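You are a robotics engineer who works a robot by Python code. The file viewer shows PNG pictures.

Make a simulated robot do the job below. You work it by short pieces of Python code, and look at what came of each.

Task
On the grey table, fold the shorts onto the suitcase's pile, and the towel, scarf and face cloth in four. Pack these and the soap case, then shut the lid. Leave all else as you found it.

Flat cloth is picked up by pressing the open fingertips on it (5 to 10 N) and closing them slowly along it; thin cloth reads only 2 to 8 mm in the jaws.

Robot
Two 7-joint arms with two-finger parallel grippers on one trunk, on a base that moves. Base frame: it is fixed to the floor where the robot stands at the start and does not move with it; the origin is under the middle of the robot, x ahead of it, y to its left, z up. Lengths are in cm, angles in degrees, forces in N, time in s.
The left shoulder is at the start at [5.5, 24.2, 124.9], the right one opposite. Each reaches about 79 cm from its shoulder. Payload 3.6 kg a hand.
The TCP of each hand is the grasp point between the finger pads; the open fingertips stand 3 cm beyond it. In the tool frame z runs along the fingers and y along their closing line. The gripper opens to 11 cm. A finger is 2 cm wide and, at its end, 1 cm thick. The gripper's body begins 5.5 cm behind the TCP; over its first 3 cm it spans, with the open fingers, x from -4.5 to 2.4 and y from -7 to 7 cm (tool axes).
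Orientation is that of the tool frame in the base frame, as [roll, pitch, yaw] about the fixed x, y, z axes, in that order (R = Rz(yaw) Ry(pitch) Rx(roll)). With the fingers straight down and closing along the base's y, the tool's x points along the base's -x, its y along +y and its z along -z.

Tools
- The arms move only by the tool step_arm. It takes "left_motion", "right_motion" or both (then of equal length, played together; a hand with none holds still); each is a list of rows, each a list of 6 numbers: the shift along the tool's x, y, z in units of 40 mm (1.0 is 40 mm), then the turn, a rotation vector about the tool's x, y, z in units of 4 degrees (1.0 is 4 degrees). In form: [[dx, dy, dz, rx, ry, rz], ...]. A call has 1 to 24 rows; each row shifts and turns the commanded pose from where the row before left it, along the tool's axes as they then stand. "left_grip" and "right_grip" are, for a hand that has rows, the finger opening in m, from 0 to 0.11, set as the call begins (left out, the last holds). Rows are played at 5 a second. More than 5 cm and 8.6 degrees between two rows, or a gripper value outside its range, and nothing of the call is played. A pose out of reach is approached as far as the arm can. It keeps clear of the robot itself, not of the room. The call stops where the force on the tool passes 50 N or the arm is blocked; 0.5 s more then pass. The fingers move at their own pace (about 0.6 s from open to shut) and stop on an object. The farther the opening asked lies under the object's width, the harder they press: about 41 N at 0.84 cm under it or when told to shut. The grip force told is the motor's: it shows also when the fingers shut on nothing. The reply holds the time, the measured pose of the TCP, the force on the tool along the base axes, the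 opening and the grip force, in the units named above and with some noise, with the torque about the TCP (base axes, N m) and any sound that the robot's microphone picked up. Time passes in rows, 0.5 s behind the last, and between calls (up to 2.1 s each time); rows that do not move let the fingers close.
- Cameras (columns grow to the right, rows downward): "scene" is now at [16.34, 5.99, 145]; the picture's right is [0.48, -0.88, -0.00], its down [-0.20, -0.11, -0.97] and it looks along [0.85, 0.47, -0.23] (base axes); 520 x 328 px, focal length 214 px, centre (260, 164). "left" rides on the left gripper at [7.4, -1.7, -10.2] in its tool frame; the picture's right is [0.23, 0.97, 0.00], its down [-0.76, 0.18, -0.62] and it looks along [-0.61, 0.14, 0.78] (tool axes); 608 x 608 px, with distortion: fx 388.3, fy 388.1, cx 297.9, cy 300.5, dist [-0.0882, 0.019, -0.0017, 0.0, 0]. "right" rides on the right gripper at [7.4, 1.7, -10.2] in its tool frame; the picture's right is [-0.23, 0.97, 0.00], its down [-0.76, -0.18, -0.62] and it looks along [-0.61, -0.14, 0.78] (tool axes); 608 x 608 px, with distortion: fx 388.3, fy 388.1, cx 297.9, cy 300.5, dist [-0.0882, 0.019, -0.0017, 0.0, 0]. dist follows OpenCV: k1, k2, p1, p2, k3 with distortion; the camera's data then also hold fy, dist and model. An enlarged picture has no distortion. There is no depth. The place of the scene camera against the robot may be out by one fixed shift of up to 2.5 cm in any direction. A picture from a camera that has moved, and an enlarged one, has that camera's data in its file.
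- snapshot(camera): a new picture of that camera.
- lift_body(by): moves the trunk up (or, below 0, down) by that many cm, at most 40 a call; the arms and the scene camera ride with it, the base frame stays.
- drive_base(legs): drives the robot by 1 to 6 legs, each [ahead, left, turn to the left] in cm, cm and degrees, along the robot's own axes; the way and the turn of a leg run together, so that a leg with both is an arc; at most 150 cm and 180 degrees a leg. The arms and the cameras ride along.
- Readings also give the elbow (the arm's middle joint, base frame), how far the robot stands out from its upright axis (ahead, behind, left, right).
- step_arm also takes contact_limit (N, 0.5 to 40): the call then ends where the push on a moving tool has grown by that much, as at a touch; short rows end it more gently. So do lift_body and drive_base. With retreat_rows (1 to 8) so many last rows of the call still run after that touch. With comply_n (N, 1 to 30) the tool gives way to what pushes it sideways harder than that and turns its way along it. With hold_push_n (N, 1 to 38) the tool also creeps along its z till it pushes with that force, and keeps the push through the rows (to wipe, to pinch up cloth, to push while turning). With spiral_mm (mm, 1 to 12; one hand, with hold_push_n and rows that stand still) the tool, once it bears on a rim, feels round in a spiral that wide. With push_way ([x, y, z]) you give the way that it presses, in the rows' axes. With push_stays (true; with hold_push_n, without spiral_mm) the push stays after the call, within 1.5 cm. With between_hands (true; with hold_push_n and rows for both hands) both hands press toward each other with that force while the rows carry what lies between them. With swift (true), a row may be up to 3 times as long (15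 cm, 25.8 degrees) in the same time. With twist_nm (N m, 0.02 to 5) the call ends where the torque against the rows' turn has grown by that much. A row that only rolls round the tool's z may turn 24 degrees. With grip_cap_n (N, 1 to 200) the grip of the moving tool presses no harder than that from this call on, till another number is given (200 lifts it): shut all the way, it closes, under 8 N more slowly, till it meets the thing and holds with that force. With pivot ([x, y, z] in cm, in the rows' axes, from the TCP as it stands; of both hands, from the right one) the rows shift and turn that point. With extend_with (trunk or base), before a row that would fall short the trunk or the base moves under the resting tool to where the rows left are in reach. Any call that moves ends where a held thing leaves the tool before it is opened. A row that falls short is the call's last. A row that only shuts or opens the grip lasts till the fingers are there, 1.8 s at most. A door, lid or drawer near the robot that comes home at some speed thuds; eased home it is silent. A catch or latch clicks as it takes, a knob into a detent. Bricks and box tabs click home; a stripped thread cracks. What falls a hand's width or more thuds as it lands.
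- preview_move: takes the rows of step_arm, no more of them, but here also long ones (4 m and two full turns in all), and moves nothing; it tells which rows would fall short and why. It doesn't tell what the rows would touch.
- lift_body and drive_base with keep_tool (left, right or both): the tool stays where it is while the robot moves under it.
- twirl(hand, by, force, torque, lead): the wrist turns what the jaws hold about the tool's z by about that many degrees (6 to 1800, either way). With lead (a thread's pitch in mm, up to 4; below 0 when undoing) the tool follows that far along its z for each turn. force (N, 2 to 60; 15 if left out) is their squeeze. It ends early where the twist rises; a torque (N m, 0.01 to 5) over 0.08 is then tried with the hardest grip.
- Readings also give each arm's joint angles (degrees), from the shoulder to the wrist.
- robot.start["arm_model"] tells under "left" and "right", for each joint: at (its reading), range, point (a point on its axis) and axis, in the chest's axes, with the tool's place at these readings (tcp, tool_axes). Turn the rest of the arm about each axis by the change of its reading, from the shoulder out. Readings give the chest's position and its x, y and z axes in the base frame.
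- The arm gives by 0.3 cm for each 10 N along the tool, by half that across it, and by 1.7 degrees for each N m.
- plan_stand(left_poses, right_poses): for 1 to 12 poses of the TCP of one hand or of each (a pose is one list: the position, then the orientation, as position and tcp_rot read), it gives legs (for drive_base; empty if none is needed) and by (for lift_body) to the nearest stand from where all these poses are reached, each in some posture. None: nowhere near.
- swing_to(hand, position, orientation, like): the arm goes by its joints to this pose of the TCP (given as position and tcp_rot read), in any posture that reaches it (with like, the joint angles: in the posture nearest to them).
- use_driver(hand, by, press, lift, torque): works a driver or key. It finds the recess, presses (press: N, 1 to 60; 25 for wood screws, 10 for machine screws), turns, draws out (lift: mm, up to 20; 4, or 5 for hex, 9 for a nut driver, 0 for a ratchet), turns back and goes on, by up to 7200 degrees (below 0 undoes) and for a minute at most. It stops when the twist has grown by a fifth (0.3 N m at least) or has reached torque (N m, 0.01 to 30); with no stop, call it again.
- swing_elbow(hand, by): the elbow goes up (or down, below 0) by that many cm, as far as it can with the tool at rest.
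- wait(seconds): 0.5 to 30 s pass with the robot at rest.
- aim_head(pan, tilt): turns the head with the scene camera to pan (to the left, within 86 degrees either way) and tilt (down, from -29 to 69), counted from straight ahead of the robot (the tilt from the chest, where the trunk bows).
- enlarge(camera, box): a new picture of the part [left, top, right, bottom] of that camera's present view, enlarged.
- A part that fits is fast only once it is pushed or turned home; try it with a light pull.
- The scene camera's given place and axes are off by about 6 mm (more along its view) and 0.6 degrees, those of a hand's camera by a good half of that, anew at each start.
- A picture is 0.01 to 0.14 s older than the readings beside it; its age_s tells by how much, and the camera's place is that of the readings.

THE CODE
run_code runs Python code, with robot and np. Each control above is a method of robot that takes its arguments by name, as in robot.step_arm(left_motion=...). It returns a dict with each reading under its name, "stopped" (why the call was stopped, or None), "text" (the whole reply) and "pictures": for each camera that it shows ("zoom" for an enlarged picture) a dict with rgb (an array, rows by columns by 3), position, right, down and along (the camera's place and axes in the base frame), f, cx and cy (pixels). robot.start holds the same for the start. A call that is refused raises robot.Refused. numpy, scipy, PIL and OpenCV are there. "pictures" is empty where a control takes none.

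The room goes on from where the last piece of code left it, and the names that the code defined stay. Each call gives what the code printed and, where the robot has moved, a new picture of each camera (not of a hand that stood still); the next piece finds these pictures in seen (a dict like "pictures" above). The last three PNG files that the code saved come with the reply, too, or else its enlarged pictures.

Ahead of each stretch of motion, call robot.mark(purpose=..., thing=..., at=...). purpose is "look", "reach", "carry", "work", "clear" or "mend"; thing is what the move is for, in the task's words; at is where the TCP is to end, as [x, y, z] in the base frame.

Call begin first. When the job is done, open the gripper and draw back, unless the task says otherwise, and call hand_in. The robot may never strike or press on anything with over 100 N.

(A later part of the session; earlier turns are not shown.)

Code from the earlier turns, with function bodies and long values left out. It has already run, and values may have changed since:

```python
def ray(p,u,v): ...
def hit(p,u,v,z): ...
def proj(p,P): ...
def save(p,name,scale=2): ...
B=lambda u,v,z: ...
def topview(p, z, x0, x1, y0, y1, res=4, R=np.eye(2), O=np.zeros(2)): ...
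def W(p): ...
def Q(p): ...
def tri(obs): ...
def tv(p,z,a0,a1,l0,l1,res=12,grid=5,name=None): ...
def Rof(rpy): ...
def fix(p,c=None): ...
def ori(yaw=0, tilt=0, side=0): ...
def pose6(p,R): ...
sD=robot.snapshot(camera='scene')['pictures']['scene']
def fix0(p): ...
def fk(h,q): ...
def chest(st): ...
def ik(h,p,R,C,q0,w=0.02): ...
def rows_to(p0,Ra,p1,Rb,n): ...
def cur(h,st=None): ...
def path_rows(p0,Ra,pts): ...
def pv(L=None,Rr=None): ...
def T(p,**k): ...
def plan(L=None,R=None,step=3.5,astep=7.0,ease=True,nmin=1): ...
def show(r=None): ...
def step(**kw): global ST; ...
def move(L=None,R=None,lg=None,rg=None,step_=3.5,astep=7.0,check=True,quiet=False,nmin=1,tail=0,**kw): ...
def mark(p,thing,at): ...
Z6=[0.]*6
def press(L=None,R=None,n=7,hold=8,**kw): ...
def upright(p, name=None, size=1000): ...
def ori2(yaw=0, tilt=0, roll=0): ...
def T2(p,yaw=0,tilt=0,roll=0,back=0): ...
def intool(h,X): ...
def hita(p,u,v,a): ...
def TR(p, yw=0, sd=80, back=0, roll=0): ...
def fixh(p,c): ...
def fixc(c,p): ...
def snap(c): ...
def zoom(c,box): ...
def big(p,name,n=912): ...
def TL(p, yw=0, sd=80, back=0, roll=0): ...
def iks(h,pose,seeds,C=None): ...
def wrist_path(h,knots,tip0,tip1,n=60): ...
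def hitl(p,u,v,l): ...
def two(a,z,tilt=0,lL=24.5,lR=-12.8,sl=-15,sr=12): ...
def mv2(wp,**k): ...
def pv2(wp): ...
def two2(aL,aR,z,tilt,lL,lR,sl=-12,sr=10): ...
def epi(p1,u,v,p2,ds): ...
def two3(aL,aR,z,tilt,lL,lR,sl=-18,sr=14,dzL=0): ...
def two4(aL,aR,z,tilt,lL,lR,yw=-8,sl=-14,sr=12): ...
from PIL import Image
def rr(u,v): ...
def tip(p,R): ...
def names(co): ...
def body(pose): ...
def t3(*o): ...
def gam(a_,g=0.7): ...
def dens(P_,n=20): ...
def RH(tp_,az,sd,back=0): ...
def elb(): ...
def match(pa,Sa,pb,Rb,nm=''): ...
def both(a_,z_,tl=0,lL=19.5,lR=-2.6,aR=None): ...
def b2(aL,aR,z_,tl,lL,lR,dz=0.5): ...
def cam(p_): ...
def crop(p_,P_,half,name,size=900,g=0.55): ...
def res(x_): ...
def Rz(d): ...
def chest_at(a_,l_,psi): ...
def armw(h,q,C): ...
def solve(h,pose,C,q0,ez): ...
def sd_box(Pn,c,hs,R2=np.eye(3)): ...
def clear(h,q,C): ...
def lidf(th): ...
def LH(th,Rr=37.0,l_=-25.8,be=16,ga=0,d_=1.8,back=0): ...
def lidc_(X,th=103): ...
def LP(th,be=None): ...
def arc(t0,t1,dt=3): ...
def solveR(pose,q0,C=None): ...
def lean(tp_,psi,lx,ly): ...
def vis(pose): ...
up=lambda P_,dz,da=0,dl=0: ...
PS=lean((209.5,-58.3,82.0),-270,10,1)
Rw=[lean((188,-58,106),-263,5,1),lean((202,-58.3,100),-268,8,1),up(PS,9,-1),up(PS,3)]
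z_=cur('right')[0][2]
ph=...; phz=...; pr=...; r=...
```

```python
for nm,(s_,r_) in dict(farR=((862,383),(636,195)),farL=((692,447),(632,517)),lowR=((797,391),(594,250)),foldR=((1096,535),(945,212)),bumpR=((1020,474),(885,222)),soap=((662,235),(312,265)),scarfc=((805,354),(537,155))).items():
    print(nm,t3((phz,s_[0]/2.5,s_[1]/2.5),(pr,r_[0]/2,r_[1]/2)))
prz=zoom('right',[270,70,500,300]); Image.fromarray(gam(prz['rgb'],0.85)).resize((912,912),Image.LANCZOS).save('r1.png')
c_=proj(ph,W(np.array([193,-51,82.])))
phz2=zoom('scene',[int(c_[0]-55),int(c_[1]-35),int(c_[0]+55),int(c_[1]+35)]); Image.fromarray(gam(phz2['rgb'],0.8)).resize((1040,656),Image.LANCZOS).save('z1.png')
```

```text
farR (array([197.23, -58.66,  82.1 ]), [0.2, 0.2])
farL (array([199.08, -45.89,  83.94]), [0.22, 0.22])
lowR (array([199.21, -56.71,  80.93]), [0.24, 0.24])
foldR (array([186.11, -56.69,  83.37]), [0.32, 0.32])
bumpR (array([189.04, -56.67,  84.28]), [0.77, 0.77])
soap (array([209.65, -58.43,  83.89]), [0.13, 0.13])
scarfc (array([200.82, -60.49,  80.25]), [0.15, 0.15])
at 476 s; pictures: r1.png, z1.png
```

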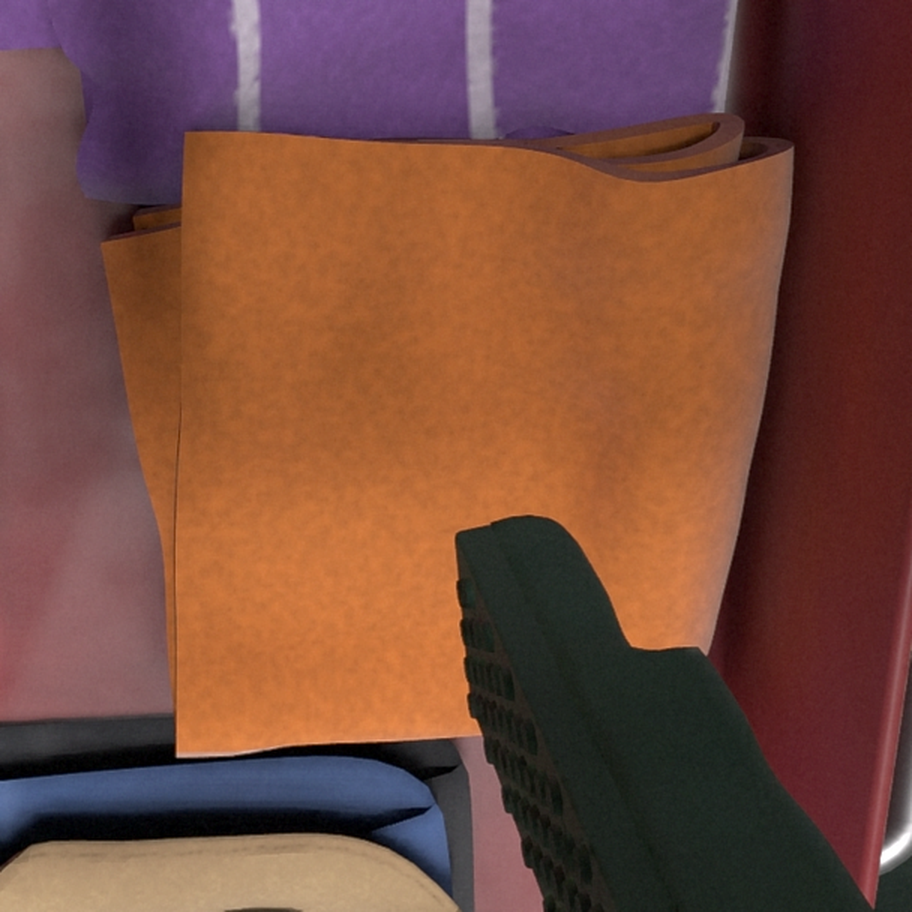

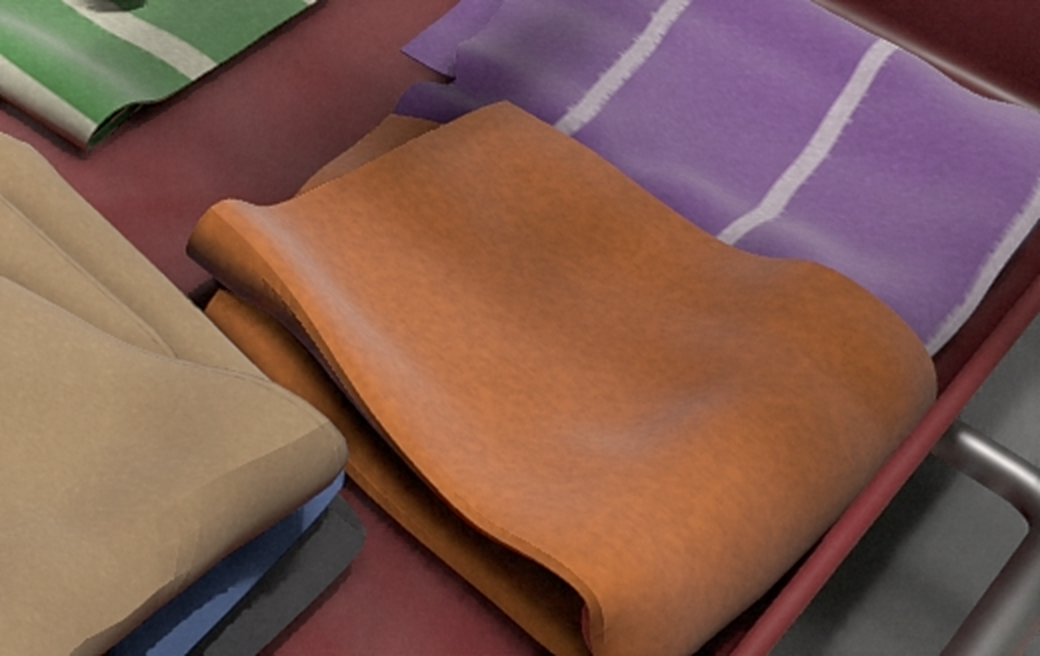

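```python
mark('work','lid',LP(0)[0])
r=robot.lift_body(by=12,keep_tool='left'); ST=dict(r); show(); elb(); print(r['stopped'])
pc,Rc=cur('right'); print(pc)
Lw=arc(88,64,8); Rw=[T((190,-57,111),yaw=-264),T((180,-57.5,110),yaw=-262),T((172,-57,108),yaw=-260)]
print(len(Lw),pv(Lw,Rw))
print(pv(arc(88,-1,5),None))
```

```text
left tip [219.96 -25.04 126.98] z [ 0.19 -0.96  0.22] y [0.98 0.2  0.03] w 2.11 gf 0.0 F [ 0.41  0.45 -0.4 ] q [95.7, -7.0, -86.9, 53.5, 23.0, 24.8, 52.3]
right tip [198.94 -56.04 112.94] z [ 0.01 -0.07 -1.  ] y [-1.   -0.08 -0.01] w 7.96 gf 0.1 F [0.27 0.78 0.  ] q [12.1, 117.8, -10.8, 90.9, -97.6, 101.7, 50.2]
['stops so far: 1']
elbows [199.   19.6 121.3] [170.  -49.8 136. ]
None
[198.91 -55.84 115.93]
3 every row is in reach
every row is in reach
at 478 s; pictures: scene, right
```

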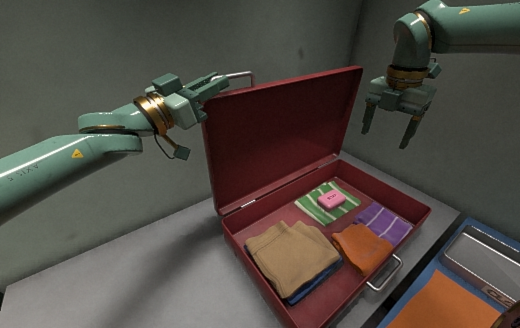

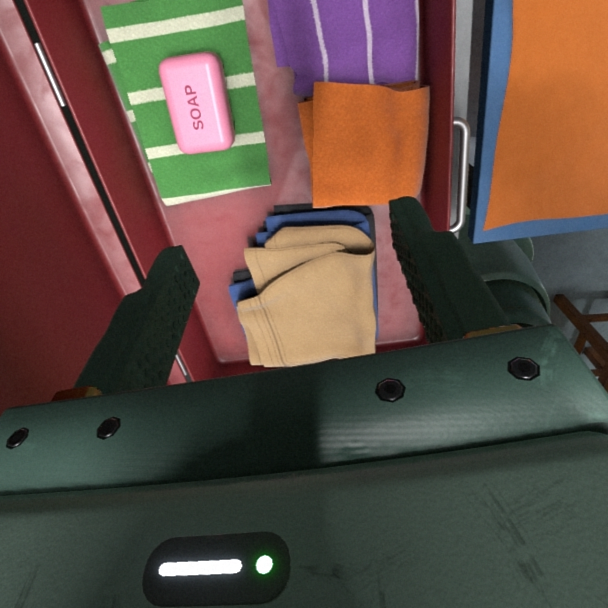

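```python
mark('work','lid',LP(0)[0])
r=move(L=Lw,R=Rw,step_=2.5,astep=4,quiet=True); elb()
if not r['stopped']:
    r=move(L=arc(64,25,5),lg=1.6,step_=2.0,astep=4,quiet=True); elb()
if not r['stopped'] and Q(np.array(ST['left_elbow']))[2]>100:
    r=move(L=arc(25,6,5),step_=1.3,astep=3); elb()
r=robot.aim_head(pan=-42,tilt=55); ST=dict(r)
ph=snap('scene'); save(ph,'s0.png')
```

```text
elbows [199.3  23.6 117.1] [148.  -41.5 135.2]
elbows [193.9  24.4 103.5] [148.  -41.5 135.2]
left tip [182.32 -25.68  94.83] z [-0.24 -0.97  0.02] y [ 0.11 -0.    0.99] w 1.63 gf 1.3 F [-1.69  0.52 -2.9 ] q [47.0, 1.9, -95.5, 93.8, -31.2, 10.4, -18.5]
right tip [171.96 -56.96 108.08] z [-0. -0. -1.] y [-0.99 -0.17  0.  ] w 7.96 gf 0.0 F [0.33 0.5  0.2 ] q [65.5, 146.7, -72.4, 117.8, -95.0, 92.6, 25.2]
["left joints allow a turn about the tool's z of: [180.0, -290.0]", 'stops so far: 1']
elbows [188.4  24.5  97.6] [148.  -41.5 135.2]
at 489 s; pictures: scene, right, left, s0.png
```

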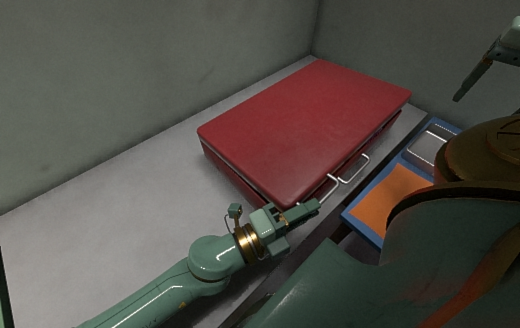

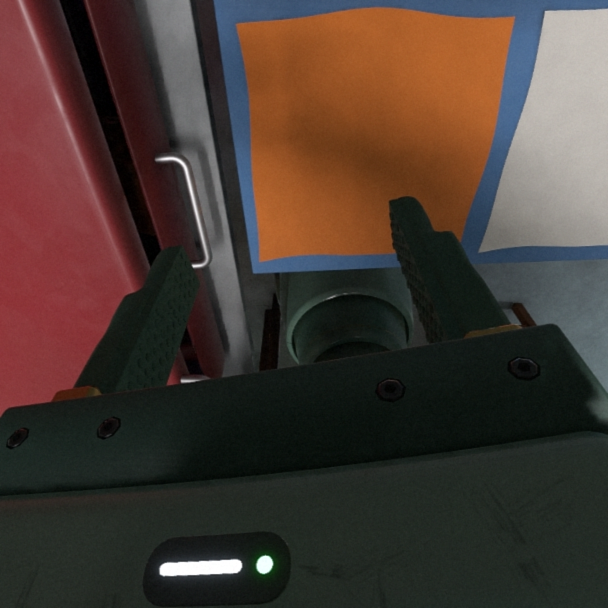

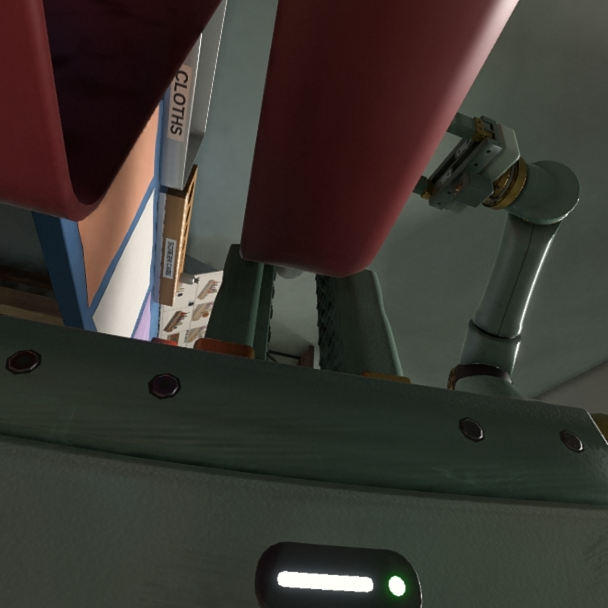

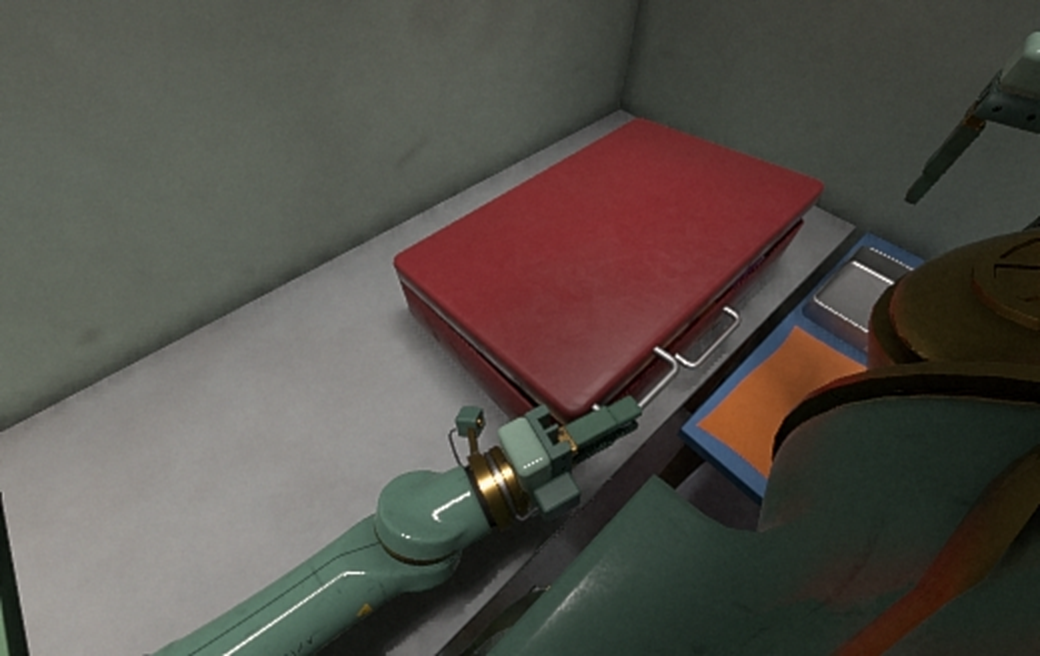

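```python
r=move(L=arc(6,-2.5,1.0),step_=0.35,contact_limit=9); elb()
print(r['text'][-300:])
pl=snap('left'); save(pl,'l0.png')
```

```text
left tip [181.98 -25.74  90.54] z [-0.24 -0.97  0.01] y [-0.03  0.01  1.  ] w 1.63 gf 1.8 F [0.22 0.33 2.7 ] q [40.9, 1.1, -93.4, 86.5, -37.6, 17.4, -29.4]
right tip [171.95 -56.93 108.09] z [-0. -0. -1.] y [-0.99 -0.17  0.  ] w 7.96 gf 0.2 F [0.14 0.39 0.3 ] q [65.5, 146.7, -72.4, 117.8, -95.0, 92.6, 25.2]
STOPPED stopped in row 16 (left hand): the force on the tool changed by as much as was asked; the commanded pose now lies on the row's line, as far along as the tool got
["left joints allow a turn about the tool's z of: [160.0, -290.0]", 'stops so far: 1', "stopped in row 16 (left hand): the force on the tool changed by as much as was asked; the commanded pose now lies on the row's line, as far along as the tool got"]
elbows [185.8  24.   95.7] [148.  -41.5 135.2]
]
chest axes: [[0.8275, 0.5484, -0.12], [-0.5524, 0.8336, 0.0001], [0.1001, 0.0663, 0.9928]]
head pan, tilt: [-41.9, 55.0]
stops so far: 1
stopped in row 16 (left hand): the force on the tool changed by as much as was asked; the commanded pose now lies on the row's line, as far along as the tool got
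at 492 s; pictures: scene, left, l0.png
```

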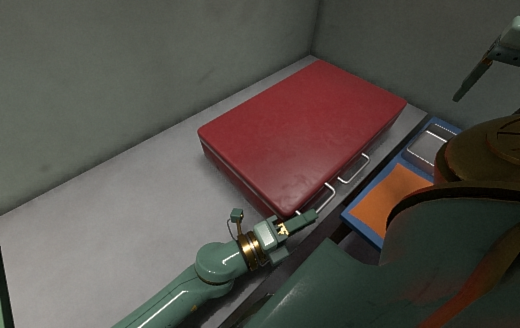

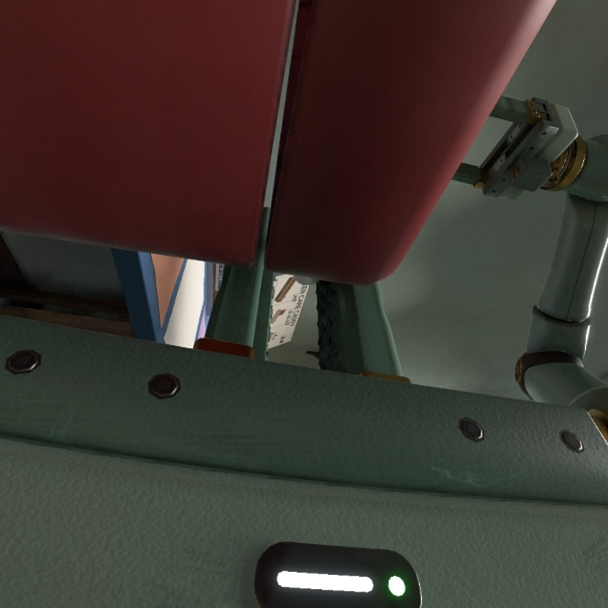

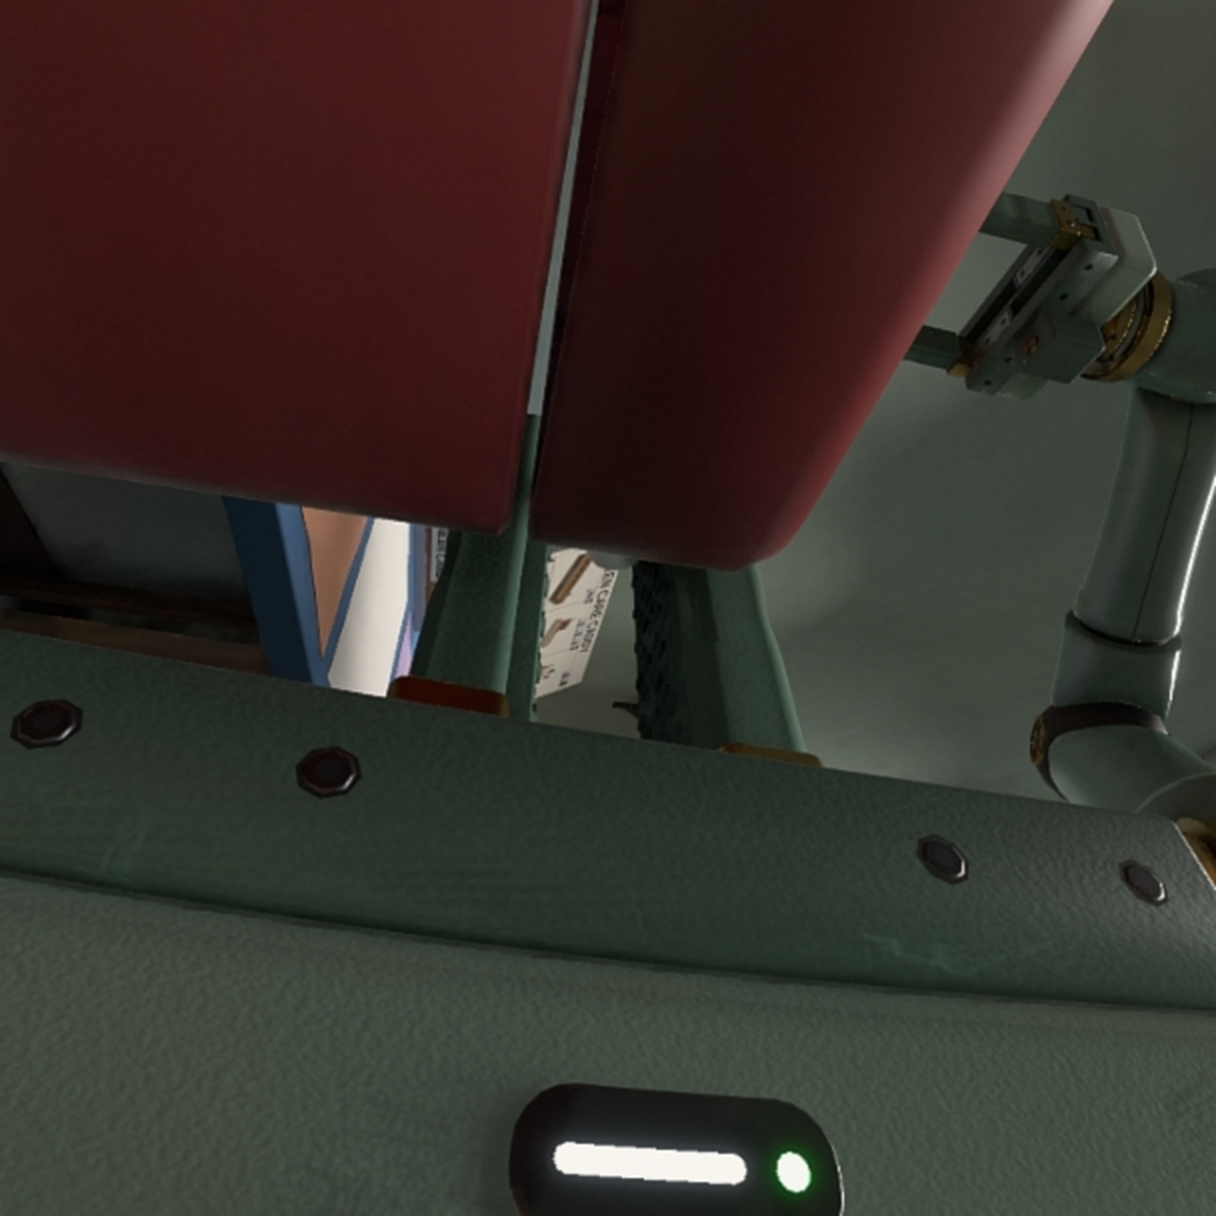

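```python
pc,Rc=cur('left')
r=move(L=[(pc+np.array([0,0,-0.6]),Rc)],step_=0.1,contact_limit=13)
print(r['text'][-420:])
plz=zoom('left',[200,0,400,300]); Image.fromarray(gam(plz['rgb'],0.7)).resize((912,912),Image.LANCZOS).save('l1.png')
```

```text
left tip [181.94 -25.73  90.53] z [-0.25 -0.97  0.  ] y [-0.03  0.01  1.  ] w 1.67 gf 1.8 F [0.27 1.14 2.9 ] q [41.0, 1.1, -93.4, 86.5, -37.8, 17.5, -29.6]
right tip [171.94 -56.93 108.11] z [-0. -0. -1.] y [-0.99 -0.17  0.  ] w 7.96 gf 0.0 F [ 0.3   0.64 -0.1 ] q [65.5, 146.7, -72.4, 117.8, -95.0, 92.6, 25.2]
STOPPED stopped in row 8 (left hand): the force on the tool changed by as much as was asked; the commanded pose now lies on the row's line, as far along as the tool got
["left joints allow a turn about the tool's z of: [160.0, -290.0]", 'stops so far: 1', "stopped in row 8 (left hand): the force on the tool changed by as much as was asked; the commanded pose now lies on the row's line, as far along as the tool got"]
 43.1]
robot x, y, heading: [133.85, 91.4, 33.3]
stands out: [33.0, 30.0, 30.0, 69.0]
chest position: [137.66, 93.69, 121.92]
chest axes: [[0.8275, 0.5484, -0.12], [-0.5524, 0.8336, 0.0], [0.1001, 0.0663, 0.9928]]
head pan, tilt: [-41.9, 55.0]
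stops so far: 1
stopped in row 8 (left hand): the force on the tool changed by as much as was asked; the commanded pose now lies on the row's line, as far along as the tool got
at 495 s; pictures: scene, l1.png
```

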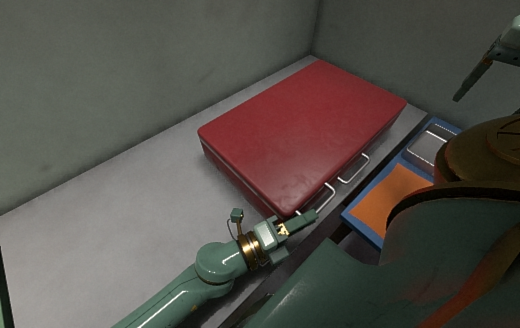

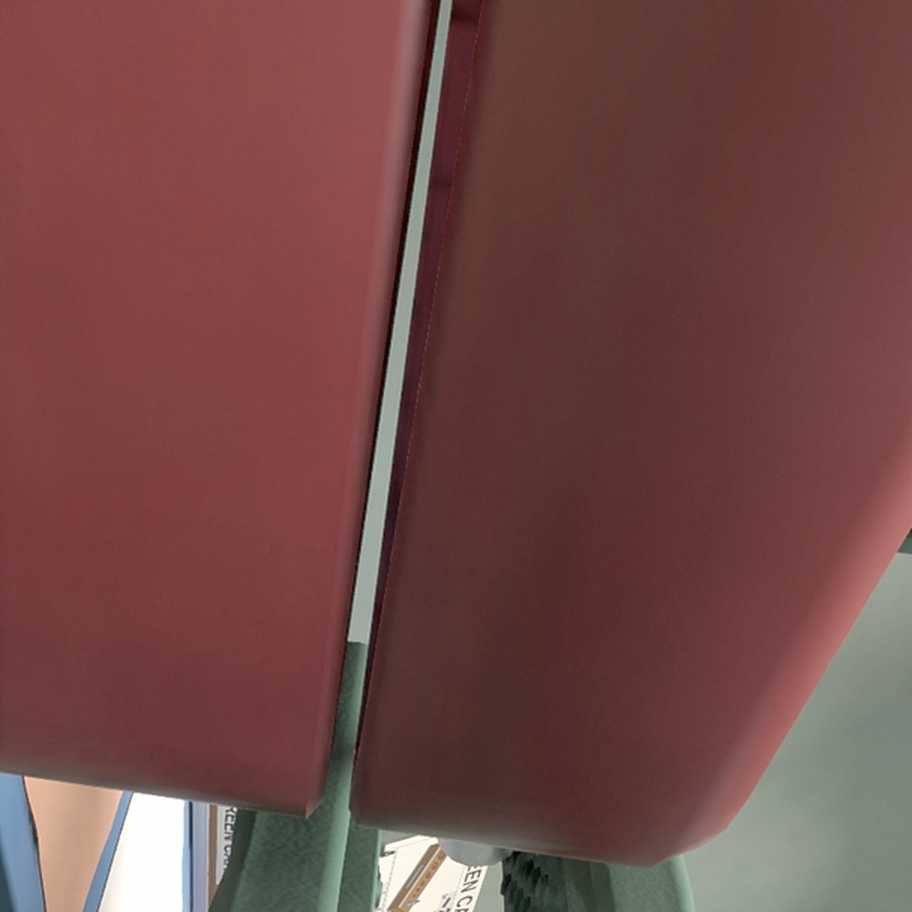

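```python
pc,Rc=cur('left')
Lw=[(pc-3*Rc[:,2]+np.array([0,0,0.3]),Rc),(pc-10*Rc[:,2]+np.array([1.5,0,1.5]),Rc),(pc-18*Rc[:,2]+np.array([5,0,7]),Rc)]
mark('clear','lid',Lw[-1][0])
print(pv(Lw,None))
r=move(L=Lw,lg=5.0,step_=2.0); elb()
pl=snap('left'); upright(pl,'l0.png',1000)
ph=snap('scene'); c_=proj(ph,W(np.array([202,-42,86.])))
phz=zoom('scene',[int(c_[0]-150),max(0,int(c_[1]-95)),int(c_[0]+150),max(0,int(c_[1]-95))+190]); Image.fromarray(gam(phz['rgb'],0.85)).resize((1300,820),Image.LANCZOS).save('z1.png')
```

```text
every row is in reach
left tip [191.35  -8.32  97.49] z [-0.24 -0.97 -0.01] y [-0.03  0.    1.  ] w 5.07 gf 0.0 F [-0.22  0.03 -0.4 ] q [54.5, 32.1, -87.7, 109.6, -34.8, 29.7, -24.5]
right tip [171.95 -56.94 108.09] z [-0. -0. -1.] y [-0.99 -0.17  0.  ] w 7.96 gf 0.0 F [0.36 0.72 0.  ] q [65.5, 146.7, -72.4, 117.8, -95.0, 92.6, 25.2]
["left joints allow a turn about the tool's z of: [170.0, -280.0]", 'stops so far: 1']
elbows [189.2  40.5 102.9] [148.  -41.5 135.2]
at 498 s; pictures: scene, left, l0.png, z1.png
```

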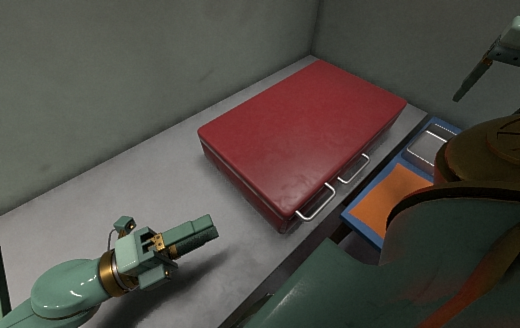

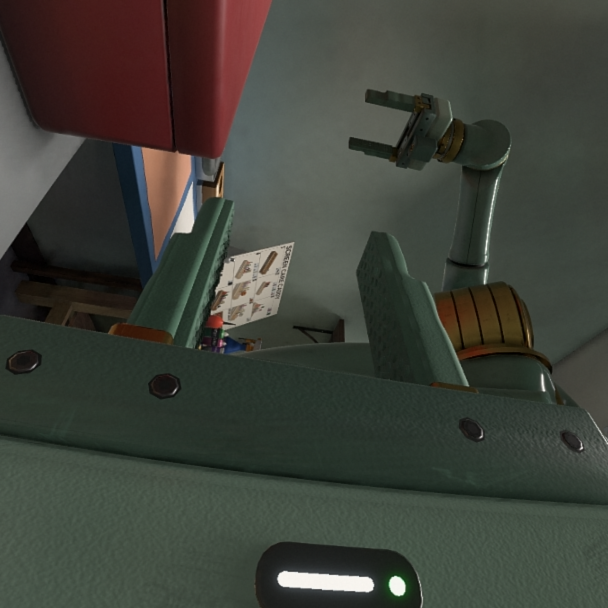

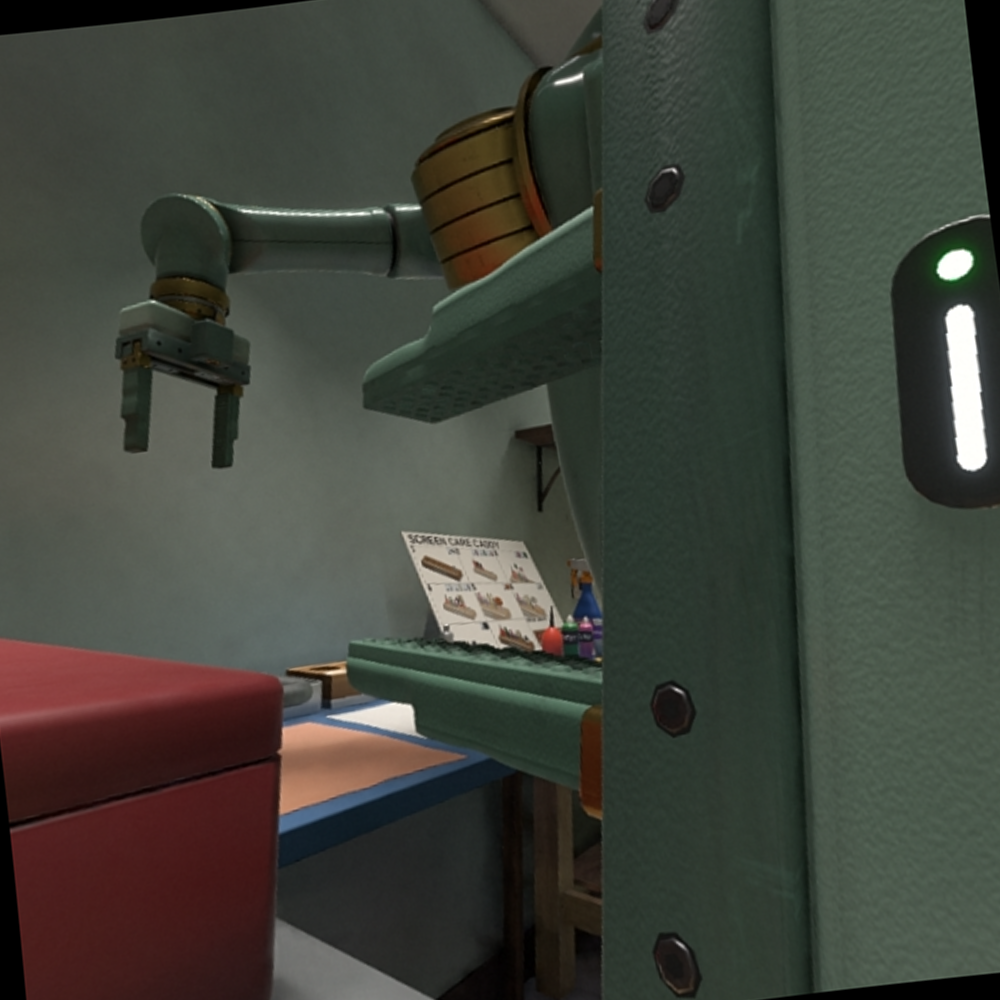

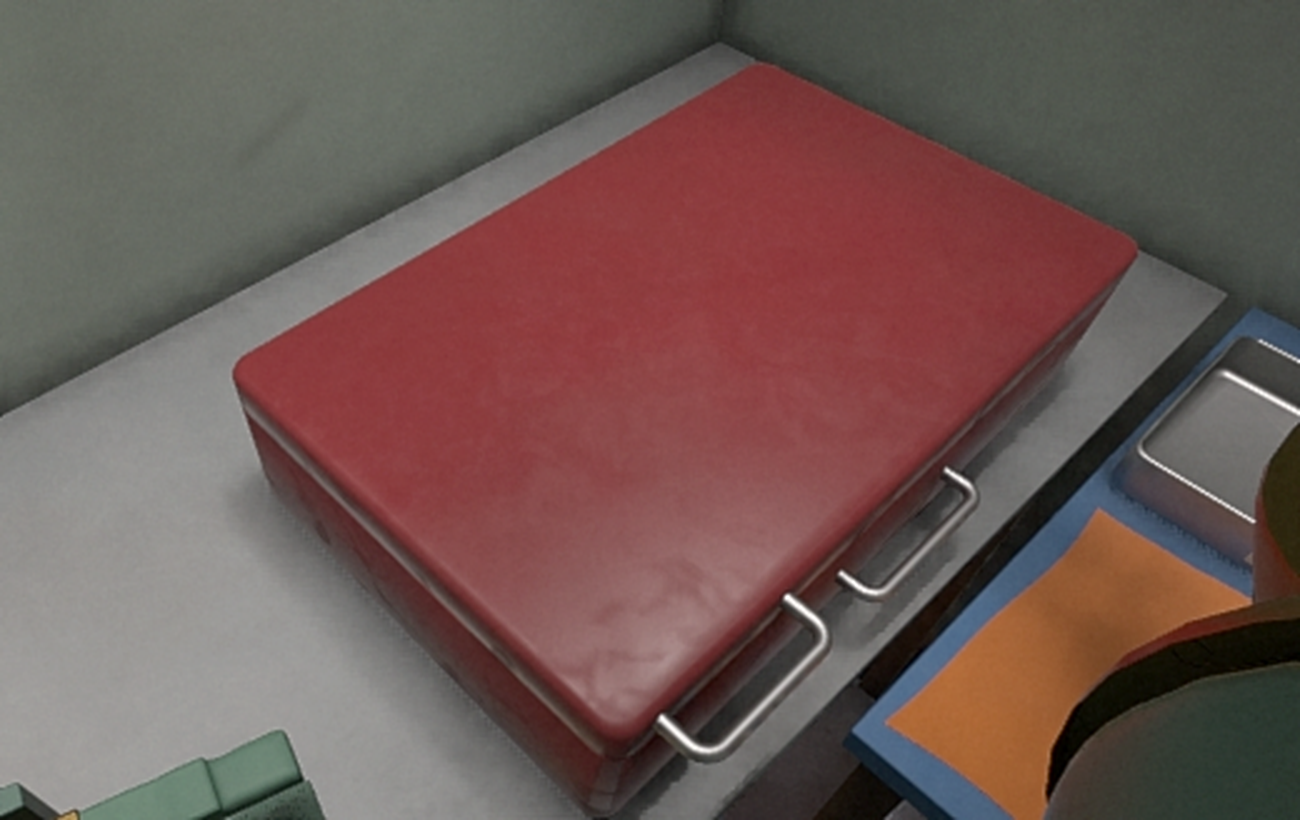

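```python
ph=snap('scene')
tv(sD,85.0,176,200,-80,-14,res=14,grid=5,name='t0.png'); tv(ph,85.0,176,200,-80,-14,res=14,grid=5,name='t1.png')
a_=np.array(Image.open('t0.png').convert('RGB')); b_=np.array(Image.open('t1.png').convert('RGB'))
Image.fromarray(np.vstack([a_,b_])).save('t2.png')
show()
```

```text
left tip [191.35  -8.32  97.49] z [-0.24 -0.97 -0.01] y [-0.03  0.    1.  ] w 5.07 gf 0.0 F [-0.22  0.03 -0.4 ] q [54.5, 32.1, -87.7, 109.6, -34.8, 29.7, -24.5]
right tip [171.95 -56.94 108.09] z [-0. -0. -1.] y [-0.99 -0.17  0.  ] w 7.96 gf 0.0 F [0.36 0.72 0.  ] q [65.5, 146.7, -72.4, 117.8, -95.0, 92.6, 25.2]
["left joints allow a turn about the tool's z of: [170.0, -280.0]", 'stops so far: 1']
at 498 s; pictures: t0.png, t1.png, t2.png
```

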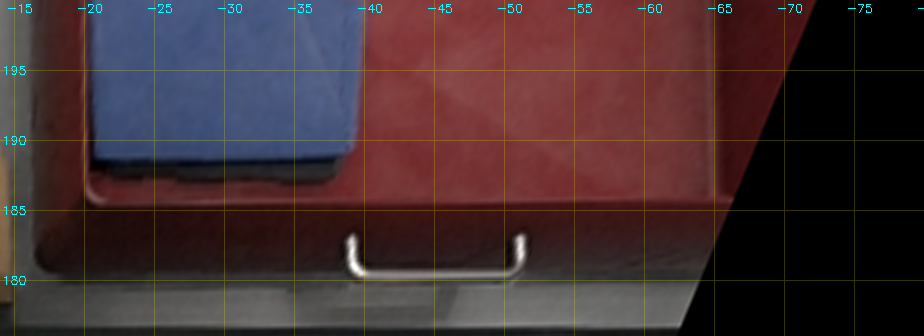

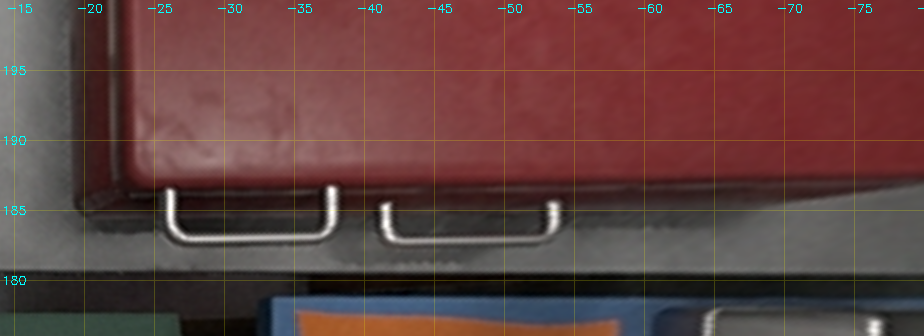

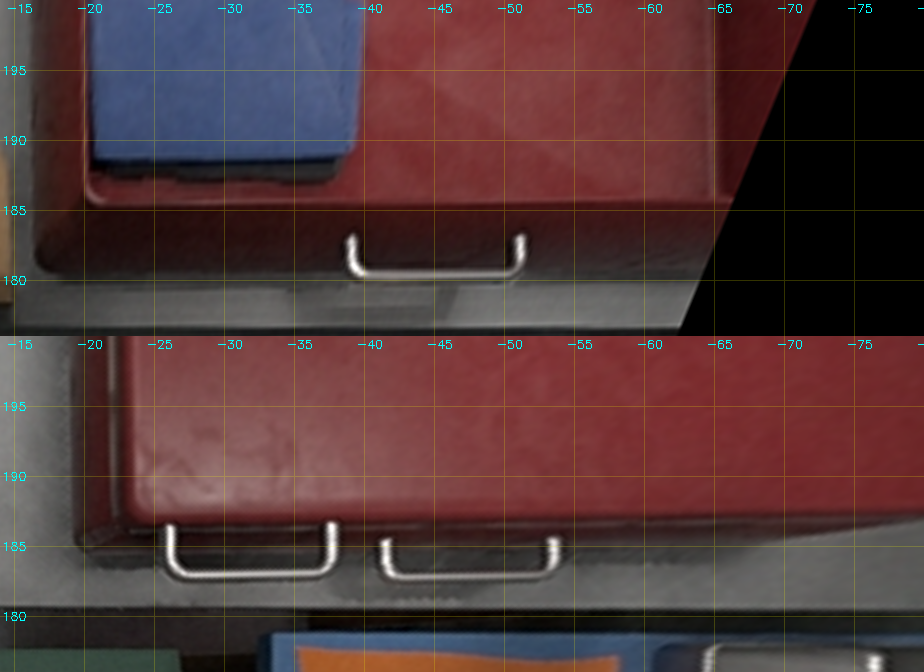

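Request:
hand_in()

```text
Handed in.
```

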